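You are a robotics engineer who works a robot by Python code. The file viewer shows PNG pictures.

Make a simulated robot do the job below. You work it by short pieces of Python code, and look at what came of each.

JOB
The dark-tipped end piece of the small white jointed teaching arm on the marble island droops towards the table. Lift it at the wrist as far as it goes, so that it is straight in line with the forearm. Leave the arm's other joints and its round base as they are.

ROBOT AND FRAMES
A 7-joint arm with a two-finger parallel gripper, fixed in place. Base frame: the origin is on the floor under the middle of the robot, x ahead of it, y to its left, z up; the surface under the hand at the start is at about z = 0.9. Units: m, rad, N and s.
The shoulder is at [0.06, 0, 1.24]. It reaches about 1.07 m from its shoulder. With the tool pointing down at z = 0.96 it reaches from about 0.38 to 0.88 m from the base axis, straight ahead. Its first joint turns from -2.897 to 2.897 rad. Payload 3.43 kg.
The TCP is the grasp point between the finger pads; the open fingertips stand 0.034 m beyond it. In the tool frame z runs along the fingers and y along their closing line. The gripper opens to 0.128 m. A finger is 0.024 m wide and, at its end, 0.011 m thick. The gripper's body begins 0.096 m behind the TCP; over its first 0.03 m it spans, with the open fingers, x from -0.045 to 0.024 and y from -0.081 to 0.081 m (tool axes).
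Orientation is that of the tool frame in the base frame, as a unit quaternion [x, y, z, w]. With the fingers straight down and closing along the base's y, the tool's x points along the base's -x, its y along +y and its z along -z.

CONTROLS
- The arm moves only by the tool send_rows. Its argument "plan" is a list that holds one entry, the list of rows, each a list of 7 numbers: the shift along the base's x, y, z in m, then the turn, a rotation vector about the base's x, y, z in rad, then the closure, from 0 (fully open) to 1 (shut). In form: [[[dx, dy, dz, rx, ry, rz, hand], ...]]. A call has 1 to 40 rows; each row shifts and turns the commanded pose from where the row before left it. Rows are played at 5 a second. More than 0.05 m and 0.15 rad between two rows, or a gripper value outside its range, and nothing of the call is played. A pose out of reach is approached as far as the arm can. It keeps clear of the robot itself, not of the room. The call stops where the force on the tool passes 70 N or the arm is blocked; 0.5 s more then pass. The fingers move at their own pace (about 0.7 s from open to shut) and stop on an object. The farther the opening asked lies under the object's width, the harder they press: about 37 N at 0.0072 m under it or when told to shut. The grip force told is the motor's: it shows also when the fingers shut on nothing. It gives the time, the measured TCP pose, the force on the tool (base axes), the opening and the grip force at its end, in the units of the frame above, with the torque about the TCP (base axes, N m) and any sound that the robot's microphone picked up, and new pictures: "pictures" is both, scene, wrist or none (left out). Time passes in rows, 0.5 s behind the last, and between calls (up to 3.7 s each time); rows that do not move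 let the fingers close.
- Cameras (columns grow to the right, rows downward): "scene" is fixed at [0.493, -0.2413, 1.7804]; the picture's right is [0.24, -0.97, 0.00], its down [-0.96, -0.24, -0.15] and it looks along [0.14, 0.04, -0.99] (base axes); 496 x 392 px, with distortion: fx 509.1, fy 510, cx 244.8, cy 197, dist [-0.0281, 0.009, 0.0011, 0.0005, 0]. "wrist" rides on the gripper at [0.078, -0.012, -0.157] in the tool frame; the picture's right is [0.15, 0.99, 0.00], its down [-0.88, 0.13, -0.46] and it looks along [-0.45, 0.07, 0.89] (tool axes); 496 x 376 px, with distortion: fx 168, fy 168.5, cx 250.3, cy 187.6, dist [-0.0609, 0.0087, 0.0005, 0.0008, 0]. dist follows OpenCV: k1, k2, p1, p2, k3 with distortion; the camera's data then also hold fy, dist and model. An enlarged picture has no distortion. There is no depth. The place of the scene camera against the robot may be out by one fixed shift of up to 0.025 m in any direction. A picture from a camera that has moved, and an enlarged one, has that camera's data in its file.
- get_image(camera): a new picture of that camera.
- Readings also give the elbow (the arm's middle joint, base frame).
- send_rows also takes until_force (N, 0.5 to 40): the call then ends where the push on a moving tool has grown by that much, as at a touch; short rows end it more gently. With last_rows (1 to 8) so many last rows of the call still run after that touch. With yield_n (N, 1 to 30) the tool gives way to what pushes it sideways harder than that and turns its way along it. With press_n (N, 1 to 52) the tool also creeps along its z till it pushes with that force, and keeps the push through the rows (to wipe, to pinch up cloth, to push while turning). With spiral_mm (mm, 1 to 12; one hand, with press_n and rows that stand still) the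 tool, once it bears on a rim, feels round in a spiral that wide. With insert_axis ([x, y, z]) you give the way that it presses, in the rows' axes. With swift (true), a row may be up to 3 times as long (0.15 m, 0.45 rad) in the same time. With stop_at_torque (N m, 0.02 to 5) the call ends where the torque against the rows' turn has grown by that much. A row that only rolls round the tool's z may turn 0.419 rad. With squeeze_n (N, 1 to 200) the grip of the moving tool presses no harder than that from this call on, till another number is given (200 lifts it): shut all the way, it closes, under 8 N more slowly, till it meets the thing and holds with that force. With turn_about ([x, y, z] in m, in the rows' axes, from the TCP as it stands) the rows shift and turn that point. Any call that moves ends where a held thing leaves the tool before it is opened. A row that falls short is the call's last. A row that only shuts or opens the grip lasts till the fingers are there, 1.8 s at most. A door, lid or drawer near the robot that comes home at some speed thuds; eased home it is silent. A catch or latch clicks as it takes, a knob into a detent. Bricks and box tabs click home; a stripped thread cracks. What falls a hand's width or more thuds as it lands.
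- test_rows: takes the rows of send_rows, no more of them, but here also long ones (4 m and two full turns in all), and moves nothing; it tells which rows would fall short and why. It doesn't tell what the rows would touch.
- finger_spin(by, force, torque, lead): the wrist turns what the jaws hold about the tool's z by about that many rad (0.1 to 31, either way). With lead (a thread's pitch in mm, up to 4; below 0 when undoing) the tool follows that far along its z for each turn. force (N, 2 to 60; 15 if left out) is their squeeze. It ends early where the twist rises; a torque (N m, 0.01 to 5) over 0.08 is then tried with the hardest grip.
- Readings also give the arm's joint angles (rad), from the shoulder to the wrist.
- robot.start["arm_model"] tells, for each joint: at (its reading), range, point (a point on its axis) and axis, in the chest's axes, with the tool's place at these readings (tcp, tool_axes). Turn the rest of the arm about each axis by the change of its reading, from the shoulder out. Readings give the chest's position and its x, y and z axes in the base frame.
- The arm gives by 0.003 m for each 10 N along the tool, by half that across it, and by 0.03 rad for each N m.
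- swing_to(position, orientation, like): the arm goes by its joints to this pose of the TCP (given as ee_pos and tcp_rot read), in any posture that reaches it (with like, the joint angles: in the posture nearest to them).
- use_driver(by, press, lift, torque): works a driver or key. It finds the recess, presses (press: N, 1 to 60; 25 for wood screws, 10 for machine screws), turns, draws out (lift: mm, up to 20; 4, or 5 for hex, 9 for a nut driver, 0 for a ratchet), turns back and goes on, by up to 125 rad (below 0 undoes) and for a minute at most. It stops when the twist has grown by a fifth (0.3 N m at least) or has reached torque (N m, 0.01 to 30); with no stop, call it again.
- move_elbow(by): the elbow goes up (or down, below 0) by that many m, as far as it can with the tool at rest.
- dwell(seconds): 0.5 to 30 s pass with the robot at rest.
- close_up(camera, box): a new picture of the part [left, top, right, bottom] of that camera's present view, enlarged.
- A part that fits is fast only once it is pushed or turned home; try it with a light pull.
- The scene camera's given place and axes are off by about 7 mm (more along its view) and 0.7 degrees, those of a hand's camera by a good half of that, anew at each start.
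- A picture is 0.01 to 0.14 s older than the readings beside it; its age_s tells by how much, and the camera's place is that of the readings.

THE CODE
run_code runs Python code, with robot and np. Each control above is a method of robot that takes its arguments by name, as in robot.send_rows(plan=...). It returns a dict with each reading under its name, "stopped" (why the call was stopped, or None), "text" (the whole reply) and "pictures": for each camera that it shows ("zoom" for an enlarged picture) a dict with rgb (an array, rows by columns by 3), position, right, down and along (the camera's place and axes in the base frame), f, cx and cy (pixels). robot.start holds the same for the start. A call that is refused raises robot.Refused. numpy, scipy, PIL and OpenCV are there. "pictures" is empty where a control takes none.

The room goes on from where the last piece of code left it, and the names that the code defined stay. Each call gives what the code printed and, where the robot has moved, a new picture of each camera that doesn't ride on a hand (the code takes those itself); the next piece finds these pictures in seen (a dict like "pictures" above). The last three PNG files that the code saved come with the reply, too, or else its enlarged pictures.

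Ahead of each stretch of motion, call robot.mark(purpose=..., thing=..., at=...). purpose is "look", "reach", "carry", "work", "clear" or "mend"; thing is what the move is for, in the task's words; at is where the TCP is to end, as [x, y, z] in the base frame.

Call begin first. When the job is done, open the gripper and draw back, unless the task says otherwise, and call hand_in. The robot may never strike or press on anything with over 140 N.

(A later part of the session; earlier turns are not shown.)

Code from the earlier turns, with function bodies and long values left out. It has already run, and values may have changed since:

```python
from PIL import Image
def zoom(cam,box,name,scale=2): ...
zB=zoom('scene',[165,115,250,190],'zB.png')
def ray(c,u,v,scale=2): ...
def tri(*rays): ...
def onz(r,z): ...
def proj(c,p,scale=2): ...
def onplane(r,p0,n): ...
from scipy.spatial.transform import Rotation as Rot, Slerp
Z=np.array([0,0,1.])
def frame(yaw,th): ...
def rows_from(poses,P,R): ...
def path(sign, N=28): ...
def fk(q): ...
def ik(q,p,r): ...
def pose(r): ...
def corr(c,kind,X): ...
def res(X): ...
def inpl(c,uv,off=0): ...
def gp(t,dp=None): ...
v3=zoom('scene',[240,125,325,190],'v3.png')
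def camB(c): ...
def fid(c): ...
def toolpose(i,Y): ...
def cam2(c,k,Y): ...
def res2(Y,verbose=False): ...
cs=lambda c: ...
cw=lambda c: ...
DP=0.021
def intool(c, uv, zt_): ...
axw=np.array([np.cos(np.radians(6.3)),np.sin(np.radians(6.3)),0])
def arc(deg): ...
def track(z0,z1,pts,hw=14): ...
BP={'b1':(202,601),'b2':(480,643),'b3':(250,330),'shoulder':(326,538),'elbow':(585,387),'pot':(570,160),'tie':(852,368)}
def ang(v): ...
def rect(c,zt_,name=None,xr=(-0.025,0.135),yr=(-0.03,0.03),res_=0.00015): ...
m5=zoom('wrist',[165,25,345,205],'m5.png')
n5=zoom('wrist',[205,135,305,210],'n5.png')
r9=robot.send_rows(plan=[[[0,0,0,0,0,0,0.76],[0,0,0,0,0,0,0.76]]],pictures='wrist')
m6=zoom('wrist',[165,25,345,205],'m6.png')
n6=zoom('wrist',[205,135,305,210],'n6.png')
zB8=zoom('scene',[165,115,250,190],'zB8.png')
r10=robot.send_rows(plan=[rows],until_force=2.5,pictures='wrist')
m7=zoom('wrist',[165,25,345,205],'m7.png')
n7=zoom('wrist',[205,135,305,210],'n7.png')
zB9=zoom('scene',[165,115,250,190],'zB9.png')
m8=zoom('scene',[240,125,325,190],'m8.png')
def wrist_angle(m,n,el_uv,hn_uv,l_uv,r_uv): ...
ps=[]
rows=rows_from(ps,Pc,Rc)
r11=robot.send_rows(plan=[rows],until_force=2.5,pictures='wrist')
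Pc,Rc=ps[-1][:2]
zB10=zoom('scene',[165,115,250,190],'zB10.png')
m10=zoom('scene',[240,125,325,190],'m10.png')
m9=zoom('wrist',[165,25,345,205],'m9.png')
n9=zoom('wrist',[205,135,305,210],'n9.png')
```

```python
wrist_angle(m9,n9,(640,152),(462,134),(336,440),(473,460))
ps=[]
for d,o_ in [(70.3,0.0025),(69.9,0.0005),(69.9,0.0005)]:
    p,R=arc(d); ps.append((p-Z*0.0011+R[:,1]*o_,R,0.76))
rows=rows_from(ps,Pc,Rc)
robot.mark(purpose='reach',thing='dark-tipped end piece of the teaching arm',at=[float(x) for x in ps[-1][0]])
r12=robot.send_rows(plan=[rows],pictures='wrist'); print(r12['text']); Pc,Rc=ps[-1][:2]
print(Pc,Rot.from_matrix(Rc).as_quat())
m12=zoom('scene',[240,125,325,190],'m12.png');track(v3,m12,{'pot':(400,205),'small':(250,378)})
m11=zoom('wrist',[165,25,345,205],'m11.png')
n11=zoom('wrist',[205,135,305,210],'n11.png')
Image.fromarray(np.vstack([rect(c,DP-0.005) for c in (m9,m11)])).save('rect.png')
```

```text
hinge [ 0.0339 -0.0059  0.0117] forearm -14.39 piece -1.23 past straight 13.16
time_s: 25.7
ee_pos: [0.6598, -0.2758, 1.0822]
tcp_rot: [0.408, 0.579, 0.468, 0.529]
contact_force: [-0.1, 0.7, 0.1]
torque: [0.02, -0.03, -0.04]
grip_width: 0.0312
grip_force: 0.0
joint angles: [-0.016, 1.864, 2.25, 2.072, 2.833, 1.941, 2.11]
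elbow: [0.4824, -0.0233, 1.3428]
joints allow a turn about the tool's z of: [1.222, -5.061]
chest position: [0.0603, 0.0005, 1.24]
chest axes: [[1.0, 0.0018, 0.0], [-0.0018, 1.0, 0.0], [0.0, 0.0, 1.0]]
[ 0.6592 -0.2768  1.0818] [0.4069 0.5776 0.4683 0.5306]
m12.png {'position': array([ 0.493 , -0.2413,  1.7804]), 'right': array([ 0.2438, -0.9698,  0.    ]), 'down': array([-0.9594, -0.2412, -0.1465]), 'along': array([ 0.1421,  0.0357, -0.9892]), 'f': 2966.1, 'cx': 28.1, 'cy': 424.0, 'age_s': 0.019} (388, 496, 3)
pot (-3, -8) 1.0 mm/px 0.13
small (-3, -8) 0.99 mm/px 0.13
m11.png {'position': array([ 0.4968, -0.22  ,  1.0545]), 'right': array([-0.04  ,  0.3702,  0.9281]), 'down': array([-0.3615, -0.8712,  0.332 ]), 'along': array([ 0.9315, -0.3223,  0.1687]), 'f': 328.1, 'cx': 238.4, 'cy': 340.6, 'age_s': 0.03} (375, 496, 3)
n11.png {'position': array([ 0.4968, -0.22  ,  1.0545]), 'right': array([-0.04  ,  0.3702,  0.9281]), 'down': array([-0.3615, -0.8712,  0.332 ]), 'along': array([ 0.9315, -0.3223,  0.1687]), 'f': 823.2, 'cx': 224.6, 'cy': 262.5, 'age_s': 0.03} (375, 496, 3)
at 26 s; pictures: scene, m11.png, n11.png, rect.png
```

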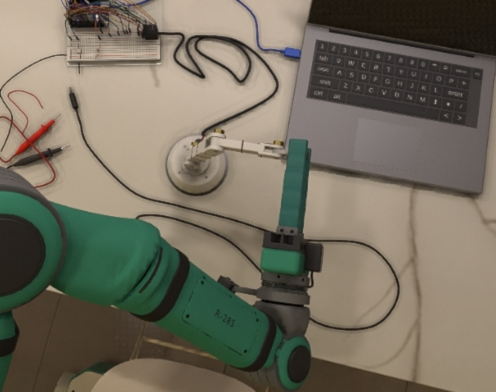

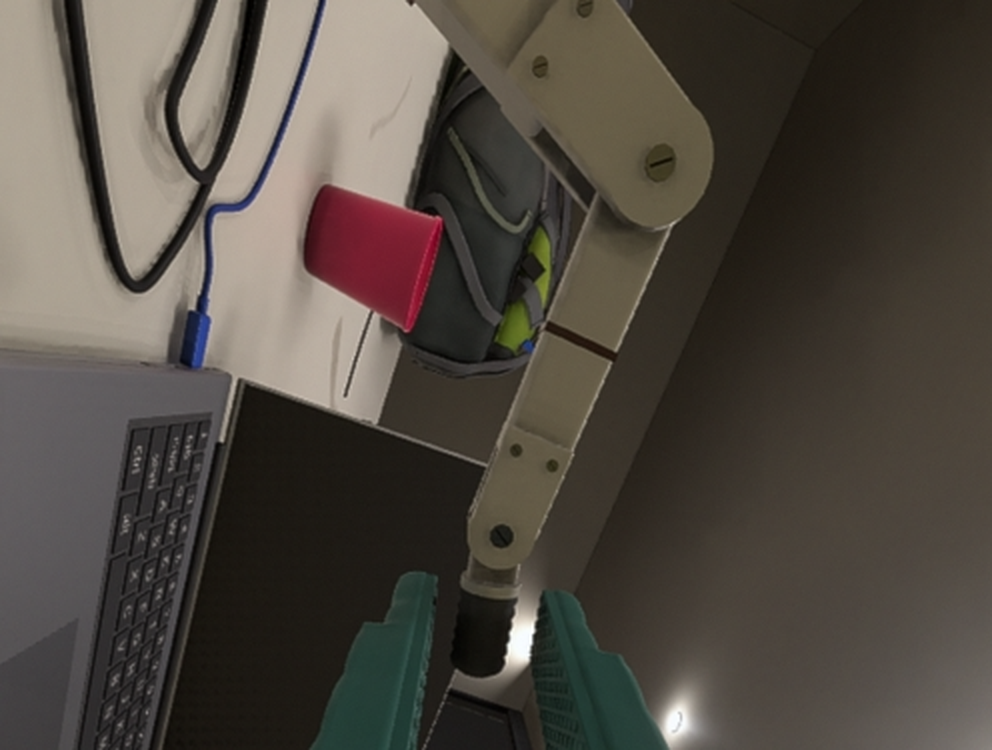

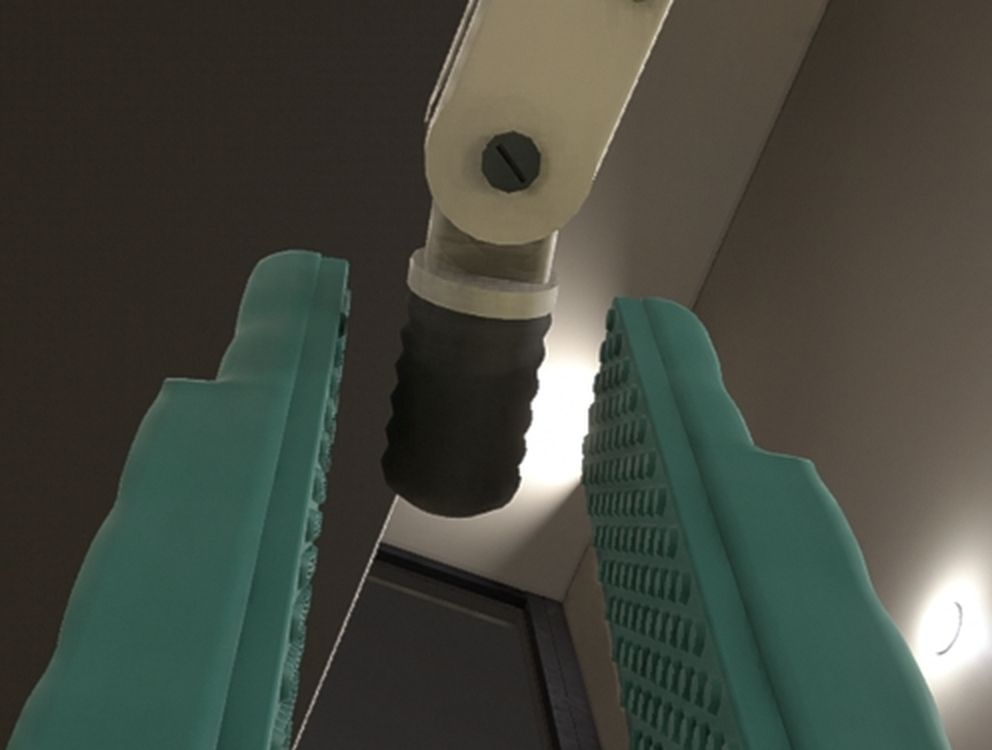

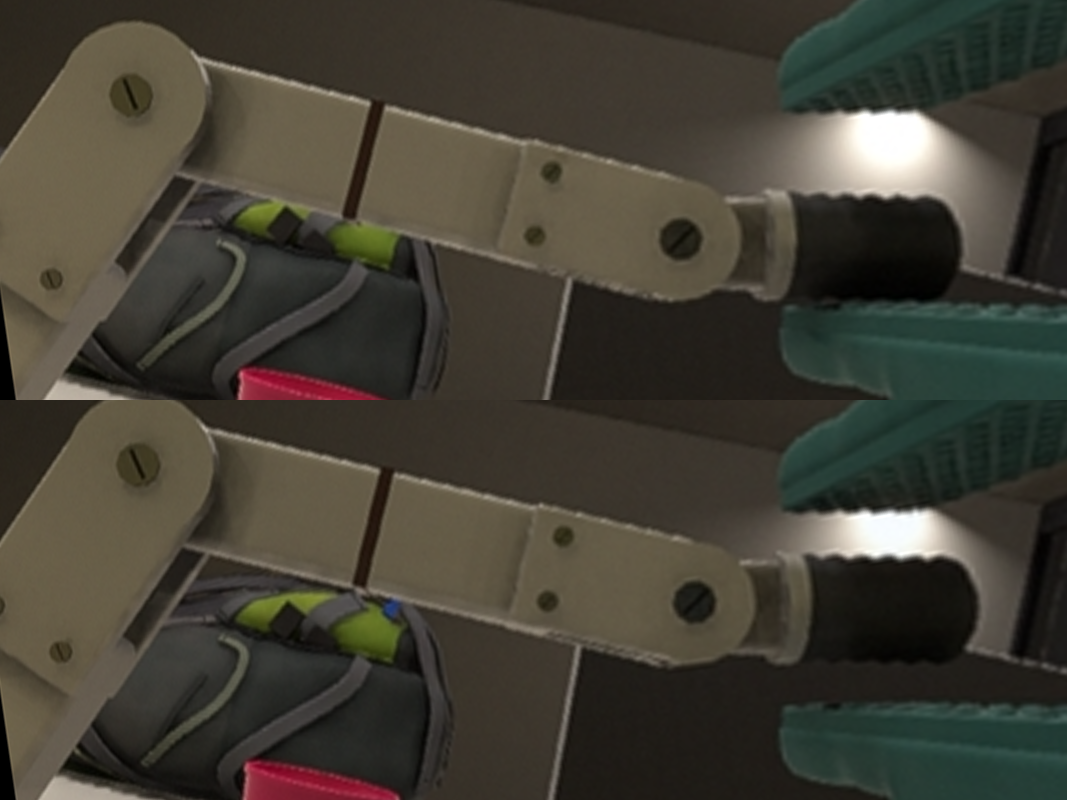

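```python
wrist_angle(m11,n11,(660,162),(511,161),(382,465),(521,484))
# depth of the mid plane in the tool frame from the known screw spacing
h_=intool(n11,(511,161),DP-0.0093);e_=intool(m11,(660,162),DP-0.011)
for dz in (0,-0.001,-0.002):
    h2=intool(n11,(511,161),DP-0.0093+dz);e2=intool(m11,(660,162),DP-0.011+dz);print(dz,h2,np.linalg.norm((h2-e2)[:2]))
h5=intool(n5,(516.5,153),DP-0.0093);e5=intool(m5,(604,133),DP-0.011);print('ref',np.linalg.norm((h5-e5)[:2]))
H=intool(n11,(511,161),DP-0.0093-0.0005);H[2]=DP
Pg,Rg=Pc+Rc@np.array([0,H[1],0]),Rc.copy(); Cw=Pc+Rc@H; print(Cw)
rows=rows_from([(Pg,Rg,0.8)]+[(Pg,Rg,1.0)]*3,Pc,Rc)
robot.mark(purpose='reach',thing='dark-tipped end piece of the teaching arm',at=[float(x) for x in Pg])
r13=robot.send_rows(plan=[rows],squeeze_n=5); print(r13['text']); Pc,Rc=Pg.copy(),Rg.copy()
m13=zoom('wrist',[165,25,345,205],'m13.png');n13=zoom('wrist',[205,135,305,210],'n13.png')
ps=[(*arc(d),1.0) for d in list(np.arange(1,10.5,1.0))+[10,10]]
rows=rows_from(ps,Pc,Rc);tt=robot.test_rows(plan=[rows])['text'];print(tt)
if 'every row' in tt and 0.012<r13['grip_width']<0.018:
    robot.mark(purpose='work',thing='dark-tipped end piece of the teaching arm',at=[float(x) for x in ps[-1][0]])
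    r14=robot.send_rows(plan=[rows],stop_at_torque=0.08); print(r14['text'])
    print(ps[-1][0],Rot.from_matrix(ps[-1][1]).as_quat())
    zB11=zoom('scene',[165,115,250,190],'zB11.png');track(zB,zB11,BP)
    m14=zoom('wrist',[165,25,345,205],'m14.png');n14=zoom('wrist',[205,135,305,210],'n14.png')
    Image.fromarray(np.vstack([rect(c,DP-0.005,yr=(-0.02,0.045)) for c in (m13,m14)])).save('rect.png')
```

```text
hinge [ 0.0318 -0.0004  0.0117] forearm -13.56 piece -0.44 past straight 13.12
0 [ 0.0318 -0.0004  0.0117] 0.08352517280559714
-0.001 [ 0.0321 -0.0005  0.0107] 0.0830292093757043
-0.002 [ 0.0323 -0.0006  0.0097] 0.08253324596697315
ref 0.08349256354560779
[ 0.6767 -0.2437  1.074 ]
time_s: 27.9
ee_pos: [0.6596, -0.2766, 1.0821]
tcp_rot: [0.407, 0.579, 0.467, 0.53]
contact_force: [0.0, -0.7, 0.6]
mean force: [-0.35, -0.66, 0.11]
torque: [-0.04, 0.02, 0.03]
grip_width: 0.0153
grip_force: 4.1
joint angles: [-0.016, 1.866, 2.251, 2.072, 2.831, 1.941, 2.108]
elbow: [0.4867, -0.0261, 1.342]
joints allow a turn about the tool's z of: [1.222, -5.061]
chest position: [0.0608, 0.0003, 1.24]
chest axes: [[1.0, -0.0002, 0.0001], [0.0002, 1.0, 0.0001], [-0.0001, -0.0001, 1.0]]
m13.png {'position': array([ 0.4967, -0.2203,  1.0541]), 'right': array([-0.0384,  0.3704,  0.9281]), 'down': array([-0.3621, -0.8708,  0.3326]), 'along': array([ 0.9313, -0.3233,  0.1676]), 'f': 328.1, 'cx': 238.4, 'cy': 340.6, 'age_s': 0.04} (375, 496, 3)
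n13.png {'position': array([ 0.4967, -0.2203,  1.0541]), 'right': array([-0.0384,  0.3704,  0.9281]), 'down': array([-0.3621, -0.8708,  0.3326]), 'along': array([ 0.9313, -0.3233,  0.1676]), 'f': 823.2, 'cx': 224.6, 'cy': 262.5, 'age_s': 0.04} (375, 496, 3)
every row is in reach
time_s: 30.8
ee_pos: [0.6593, -0.2747, 1.0876]
tcp_rot: [0.357, 0.611, 0.42, 0.568]
contact_force: [0.4, -0.6, -0.1]
mean force: [-0.03, 0.49, -0.74]
torque: [-0.05, 0.05, 0.0]
grip_width: 0.0153
grip_force: 4.7
joint angles: [-0.021, 1.873, 2.244, 2.082, 2.831, 1.943, 1.941]
elbow: [0.4825, -0.0236, 1.3436]
joints allow a turn about the tool's z of: [1.047, -4.887]
chest position: [0.0608, 0.0004, 1.24]
chest axes: [[1.0, 0.0003, 0.0001], [-0.0003, 1.0, 0.0], [-0.0001, 0.0, 1.0]]
[ 0.659  -0.2751  1.0866] [0.3549 0.6109 0.4204 0.5693]
zB11.png {'position': array([ 0.493 , -0.2413,  1.7804]), 'right': array([ 0.2438, -0.9698,  0.    ]), 'down': array([-0.9594, -0.2412, -0.1465]), 'along': array([ 0.1421,  0.0357, -0.9892]), 'f': 2631.4, 'cx': 441.2, 'cy': 423.8, 'age_s': 0.038} (388, 496, 3)
b1 (9, -12) 0.98 mm/px 0.14
b2 (7, -4) 0.98 mm/px 0.14
b3 (17, -10) 0.96 mm/px 0.14
shoulder (11, -8) 0.98 mm/px 0.14
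elbow (0, -7) 0.98 mm/px 0.14
pot (4, -4) 0.84 mm/px 0.14
tie (2, -2) 0.99 mm/px 0.14
m14.png {'position': array([ 0.4954, -0.2253,  1.046 ]), 'right': array([-0.0575,  0.5213,  0.8514]), 'down': array([-0.3712, -0.8028,  0.4665]), 'along': array([ 0.9268, -0.2893,  0.2397]), 'f': 328.1, 'cx': 238.4, 'cy': 340.6, 'age_s': 0.016} (375, 496, 3)
n14.png {'position': array([ 0.4954, -0.2253,  1.046 ]), 'right': array([-0.0575,  0.5213,  0.8514]), 'down': array([-0.3712, -0.8028,  0.4665]), 'along': array([ 0.9268, -0.2893,  0.2397]), 'f': 823.2, 'cx': 224.6, 'cy': 262.5, 'age_s': 0.016} (375, 496, 3)
at 31 s; pictures: scene, m14.png, n14.png, rect.png
```

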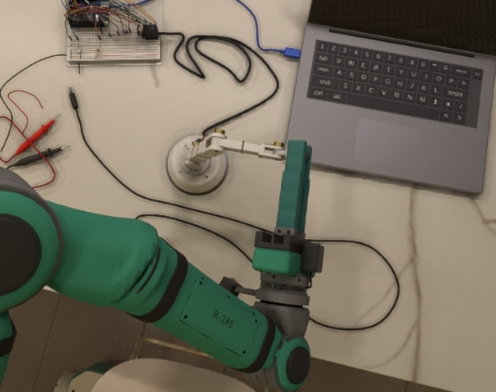

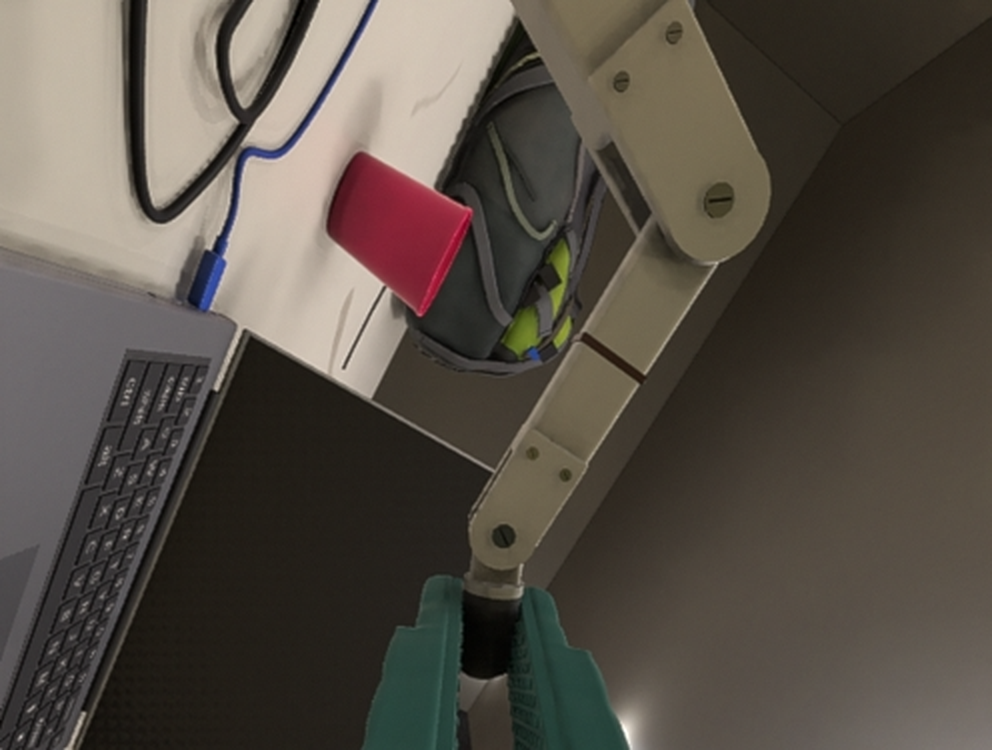

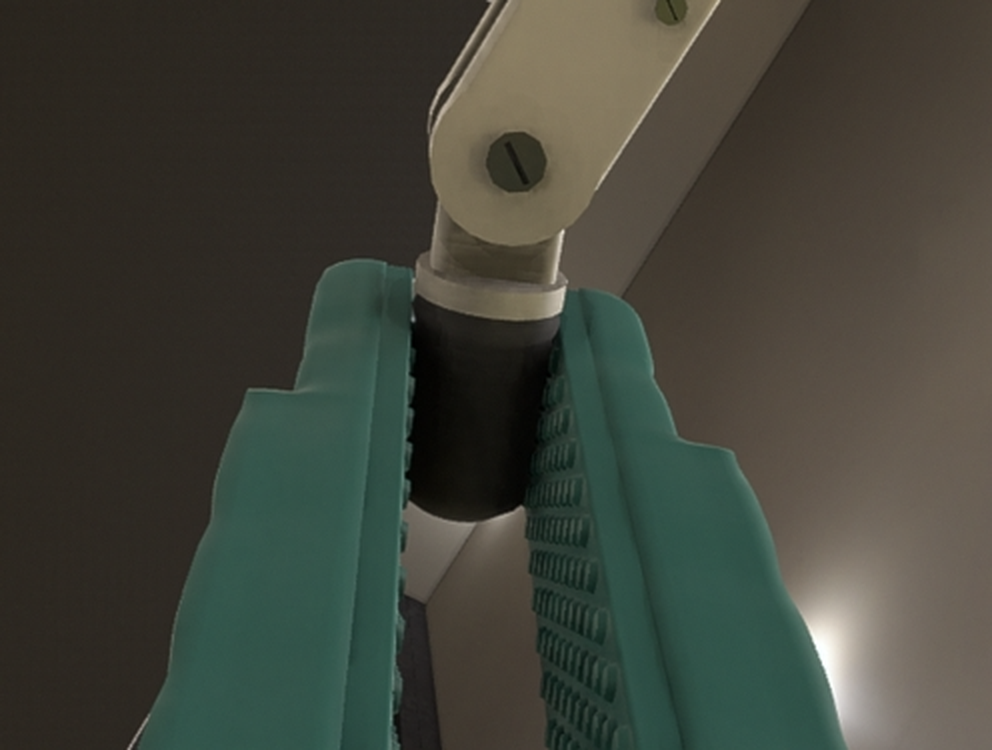

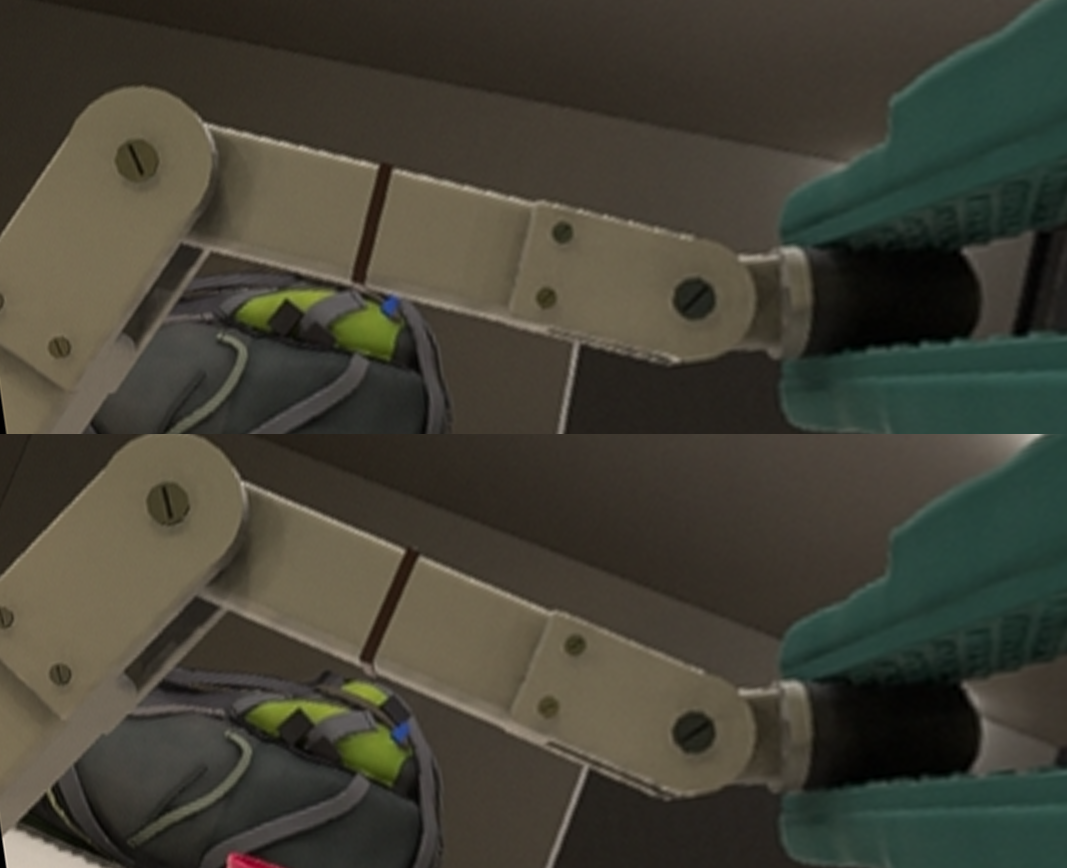

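```python
Pc,Rc=ps[-1][:2]
h=intool(n14,(516.5,162),DP-0.0093);el=intool(m14,(719,200),DP-0.011);now=-ang(el-h);print(h,now)
goal=10-(now-0.7)
N=11
ps=[(*arc(10+(goal-10)*(0.35*t+0.65*(3*t*t-2*t**3))),1.0) for t in np.arange(1,N+1)/N]
rows=rows_from(ps,Pc,Rc);tt=robot.test_rows(plan=[rows])['text'];print(tt,goal)
robot.mark(purpose='mend',thing='dark-tipped end piece of the teaching arm',at=[float(x) for x in ps[-1][0]])
r15=robot.send_rows(plan=[rows]); print(r15['text']); Pc,Rc=ps[-1][:2]
print(Pc,Rot.from_matrix(Rc).as_quat())
zB12=zoom('scene',[165,115,250,190],'zB12.png');track(zB,zB12,BP)
m15=zoom('wrist',[165,25,345,205],'m15.png');n15=zoom('wrist',[205,135,305,210],'n15.png')
Image.fromarray(rect(m15,DP-0.005)).save('rect.png')
```

```text
[0.0318 0.0001 0.0117] 23.179668017679063
every row is in reach -12.479668017679064
time_s: 33.2
ee_pos: [0.6592, -0.2775, 1.0759]
tcp_rot: [0.467, 0.529, 0.525, 0.475]
contact_force: [0.3, 0.8, 0.0]
torque: [-0.02, 0.02, 0.0]
grip_width: 0.0153
grip_force: 4.1
joint angles: [0.073, 1.932, 2.368, 2.061, 2.737, 1.908, 2.199]
elbow: [0.4741, -0.0603, 1.3676]
joints allow a turn about the tool's z of: [0.873, -5.236]
chest position: [0.0608, 0.0004, 1.24]
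chest axes: [[1.0, 0.0001, 0.0], [-0.0001, 1.0, 0.0001], [0.0, -0.0001, 1.0]]
[ 0.6593 -0.2777  1.0744] [0.4674 0.5299 0.5231 0.4766]
zB12.png {'position': array([ 0.493 , -0.2413,  1.7804]), 'right': array([ 0.2438, -0.9698,  0.    ]), 'down': array([-0.9594, -0.2412, -0.1465]), 'along': array([ 0.1421,  0.0357, -0.9892]), 'f': 2631.4, 'cx': 441.2, 'cy': 423.8, 'age_s': 0.047} (388, 496, 3)
b1 (12, -20) 0.95 mm/px 0.14
b2 (9, -6) 0.98 mm/px 0.14
b3 (25, -16) 0.96 mm/px 0.14
shoulder (16, -12) 0.95 mm/px 0.14
elbow (1, -11) 0.98 mm/px 0.14
pot (6, -8) 0.66 mm/px 0.14
tie (3, -4) 0.98 mm/px 0.14
m15.png {'position': array([ 0.4951, -0.2176,  1.0621]), 'right': array([-0.0217,  0.1599,  0.9869]), 'down': array([-0.3567, -0.9234,  0.1417]), 'along': array([ 0.934, -0.349,  0.077]), 'f': 328.1, 'cx': 238.4, 'cy': 340.6, 'age_s': 0.025} (375, 496, 3)
n15.png {'position': array([ 0.4951, -0.2176,  1.0621]), 'right': array([-0.0217,  0.1599,  0.9869]), 'down': array([-0.3567, -0.9234,  0.1417]), 'along': array([ 0.934, -0.349,  0.077]), 'f': 823.2, 'cx': 224.6, 'cy': 262.5, 'age_s': 0.025} (375, 496, 3)
at 33 s; pictures: scene, m15.png, n15.png, rect.png
```

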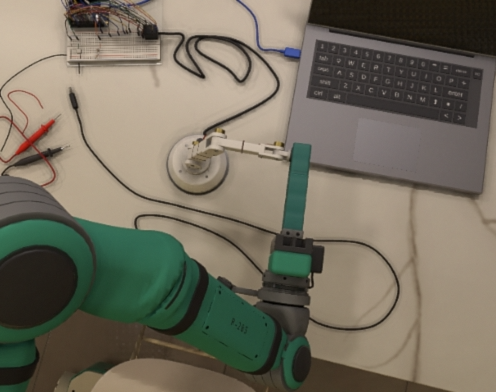

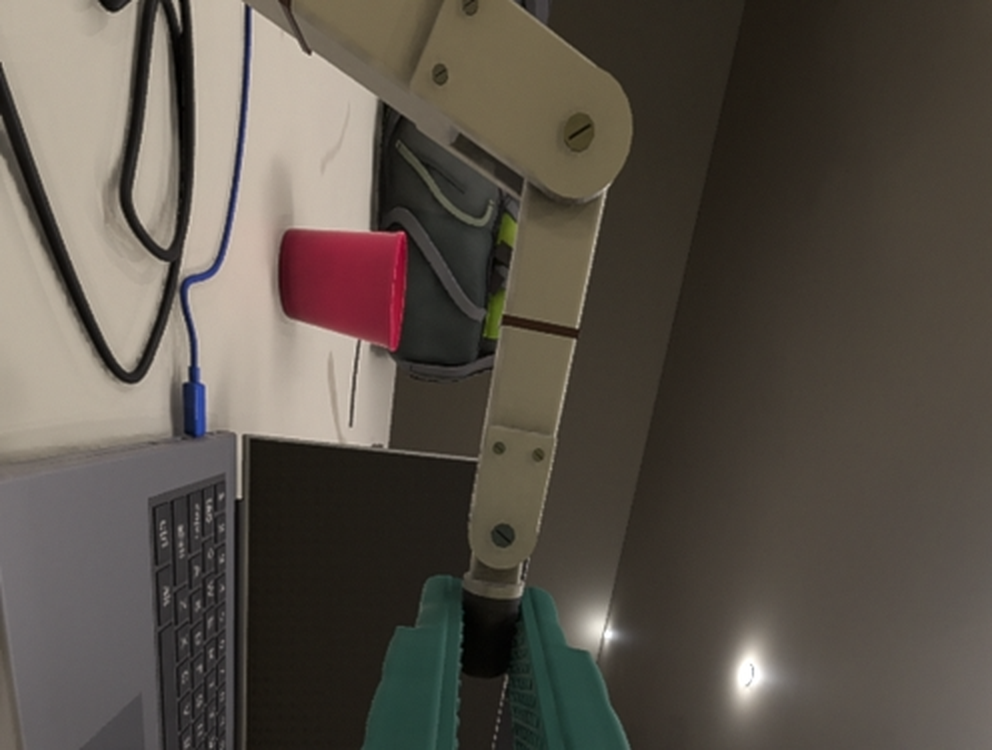

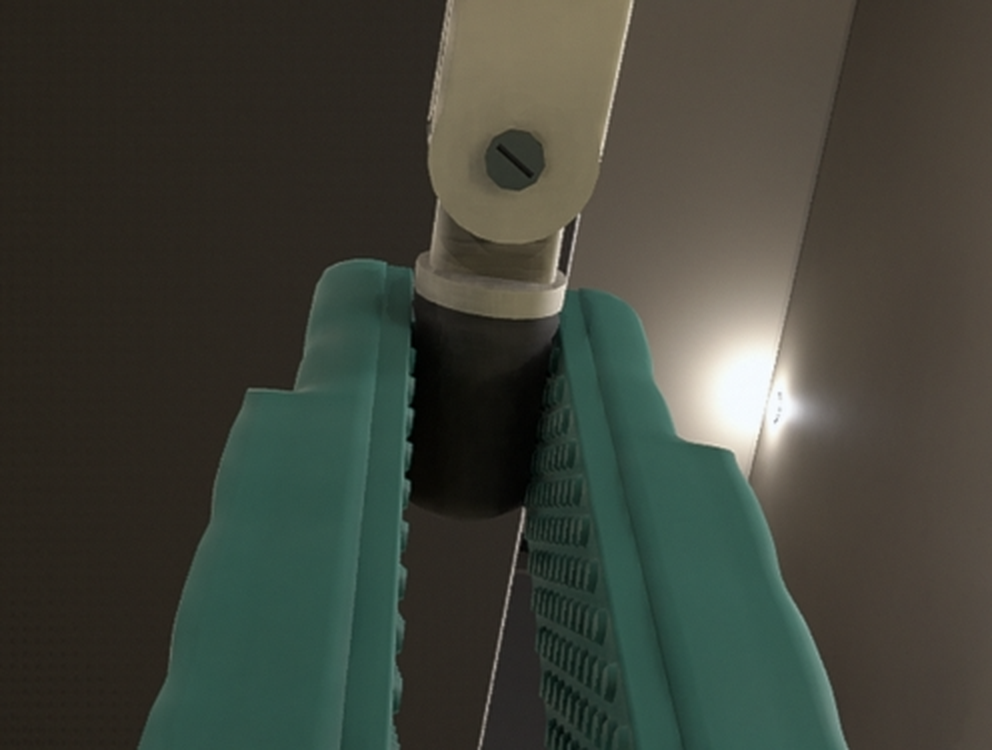

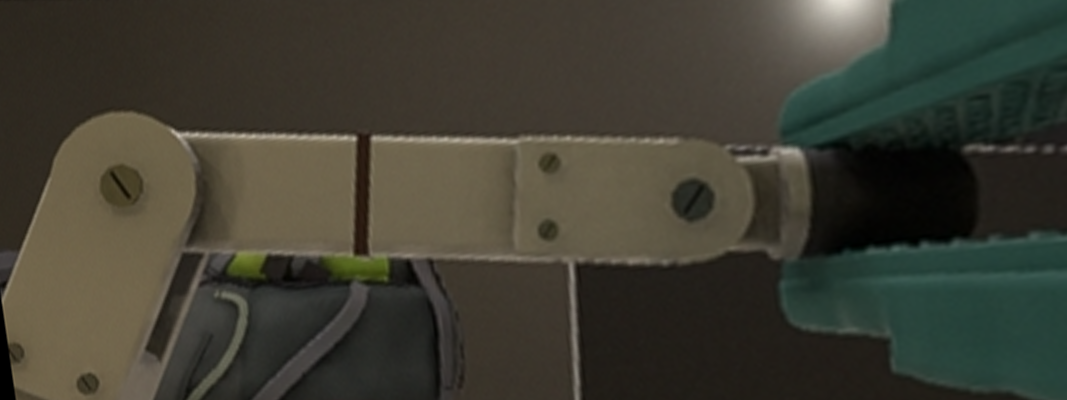

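```python
ps=[(Pc,Rc,0.7),(Pc,Rc,0.6)]
for s,g_ in [(0.008,0.45),(0.024,0.3),(0.044,0.15),(0.062,0.0),(0.074,0.0),(0.08,0.0)]:
    ps.append((Pc-axw*s+Z*max(0,s-0.024)*0.3,Rc,g_))
rows=rows_from(ps,Pc,Rc);tt=robot.test_rows(plan=[rows])['text'];print(tt)
if 'every row' in tt:
    robot.mark(purpose='clear',thing='dark-tipped end piece of the teaching arm',at=[float(x) for x in ps[-1][0]])
    r16=robot.send_rows(plan=[rows],pictures='wrist'); print(r16['text']); Pc,Rc=ps[-1][:2]
    zB13=zoom('scene',[165,115,250,190],'zB13.png');track(zB,zB13,BP)
    f1=zoom('wrist',[175,70,295,190],'f1.png')
    f2=zoom('scene',[160,105,320,215],'f2.png')
    Image.fromarray(r16['pictures']['wrist']['rgb']).resize((992,752),Image.LANCZOS).save('f3.png')
```

```text
every row is in reach
time_s: 35.8
ee_pos: [0.5782, -0.2856, 1.0925]
tcp_rot: [0.469, 0.529, 0.522, 0.477]
contact_force: [0.2, 0.2, -0.4]
torque: [0.0, -0.01, 0.03]
grip_width: 0.1279
grip_force: 0.1
joint angles: [0.237, 2.039, 2.438, 2.224, 2.513, 2.014, 2.007]
elbow: [0.4457, -0.1232, 1.4062]
joints allow a turn about the tool's z of: [0.175, -4.887]
chest position: [0.0607, 0.0003, 1.24]
chest axes: [[1.0, 0.0, 0.0001], [0.0, 1.0, 0.0001], [-0.0001, -0.0001, 1.0]]
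zB13.png {'position': array([ 0.493 , -0.2413,  1.7804]), 'right': array([ 0.2438, -0.9698,  0.    ]), 'down': array([-0.9594, -0.2412, -0.1465]), 'along': array([ 0.1421,  0.0357, -0.9892]), 'f': 2631.4, 'cx': 441.2, 'cy': 423.8, 'age_s': 0.04} (388, 496, 3)
b1 (12, -20) 0.96 mm/px 0.14
b2 (9, -6) 0.98 mm/px 0.14
b3 (25, -16) 0.96 mm/px 0.14
shoulder (16, -12) 0.95 mm/px 0.14
elbow (1, -11) 0.99 mm/px 0.14
pot (6, -8) 0.67 mm/px 0.14
tie (3, -4) 0.99 mm/px 0.14
f1.png {'position': array([ 0.4155, -0.2261,  1.0792]), 'right': array([-0.0198,  0.1605,  0.9869]), 'down': array([-0.3602, -0.9219,  0.1426]), 'along': array([ 0.9326, -0.3527,  0.0761]), 'f': 504.4, 'cx': 296.7, 'cy': 367.8, 'age_s': 0.018} (375, 496, 3)
f2.png {'position': array([ 0.493 , -0.2413,  1.7804]), 'right': array([ 0.2438, -0.9698,  0.    ]), 'down': array([-0.9594, -0.2412, -0.1465]), 'along': array([ 0.1421,  0.0357, -0.9892]), 'f': 1575.7, 'cx': 262.8, 'cy': 308.5, 'age_s': 0.04} (388, 496, 3)
at 36 s; pictures: scene, f1.png, f2.png, f3.png
```

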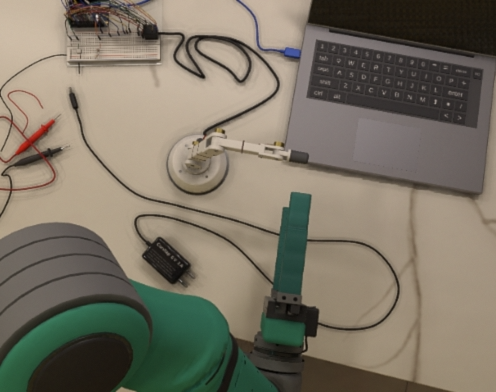

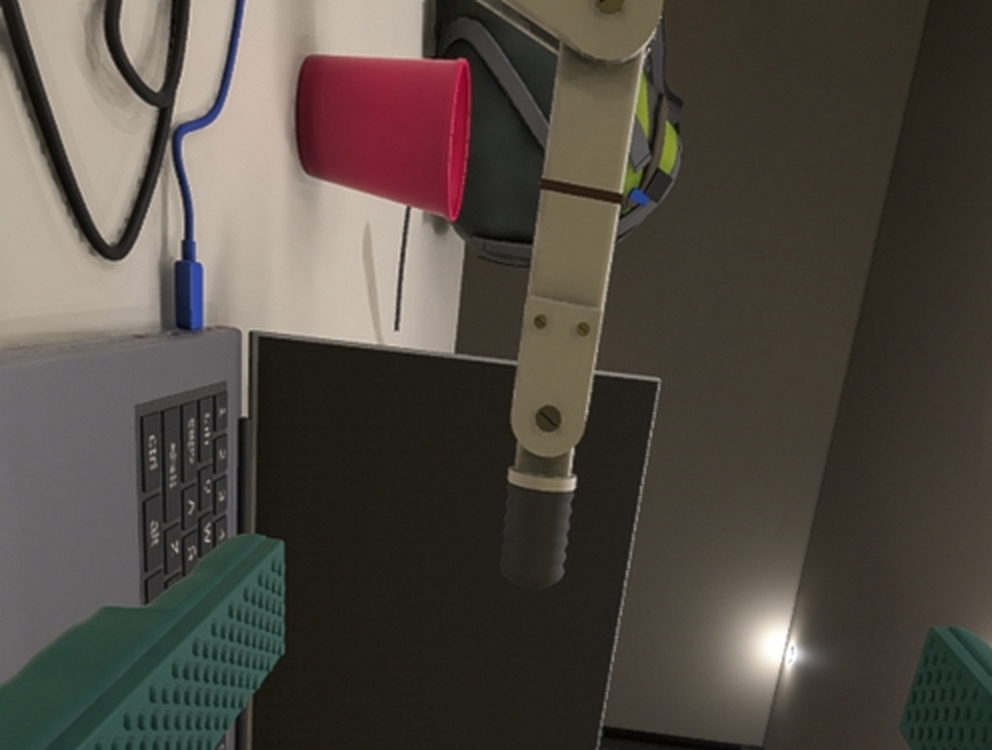

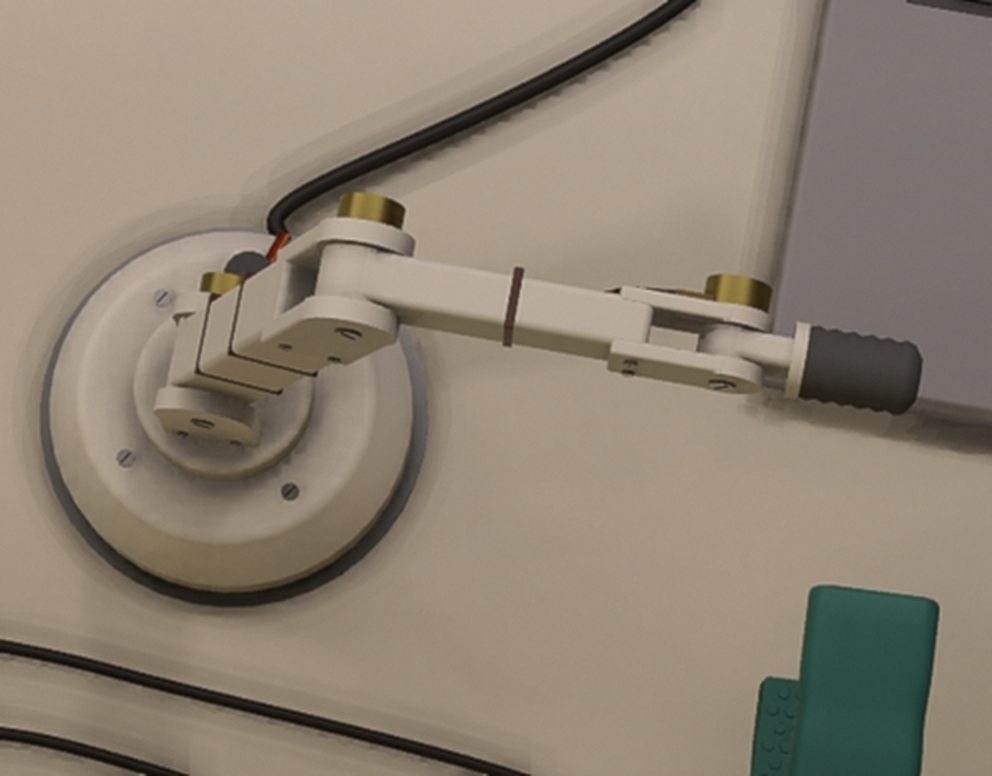

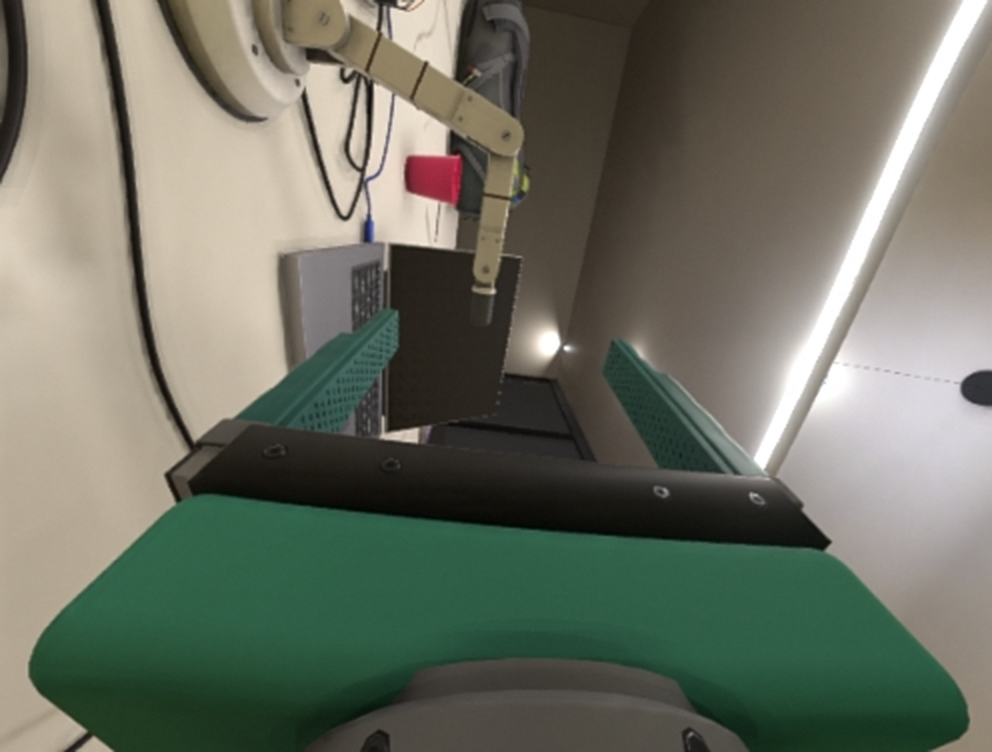

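```python
zm=DP+0.081
h=intool(f1,(548,418),zm-0.0093);s_=(intool(f1,(540,322),zm-0.009)+intool(f1,(583,329),zm-0.009))/2
tie=(intool(f1,(541,184),zm-0.008)+intool(f1,(622,199),zm-0.008))/2
t=(intool(f1,(501,561),zm)+intool(f1,(566,569),zm))/2
print('past straight',ang(h-t)-ang(tie-h),ang(h-t)-ang(s_-h))
f4=zoom('wrist',[175,70,295,190],'f4.png');track(f1,f4,{'tip':(533,560),'hinge':(548,418)})
```

```text
past straight 2.5659233166382953 2.4526006203494157
f4.png {'position': array([ 0.4155, -0.2261,  1.0792]), 'right': array([-0.0198,  0.1605,  0.9869]), 'down': array([-0.3602, -0.9219,  0.1426]), 'along': array([ 0.9326, -0.3527,  0.0761]), 'f': 504.4, 'cx': 296.7, 'cy': 367.8, 'age_s': 0.018} (375, 496, 3)
tip (0, 0) 0.99 mm/px 0.74
hinge (0, 0) 1.0 mm/px 0.74
at 36 s; pictures: f4.png
```

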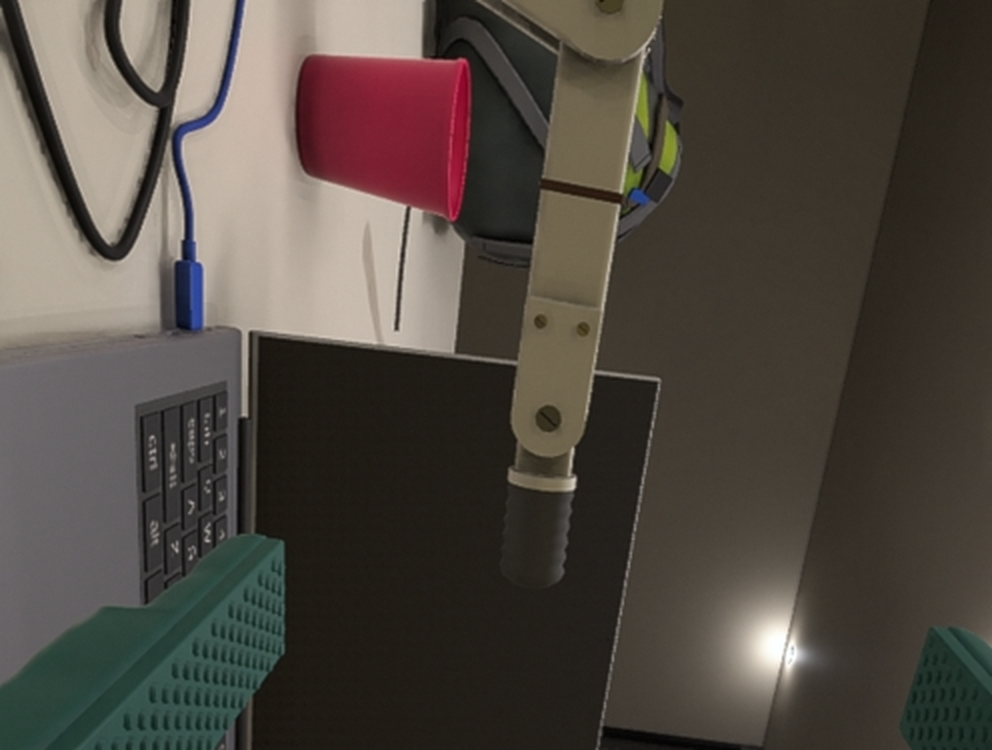

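Request:
hand_in()

```text
Handed in.
```

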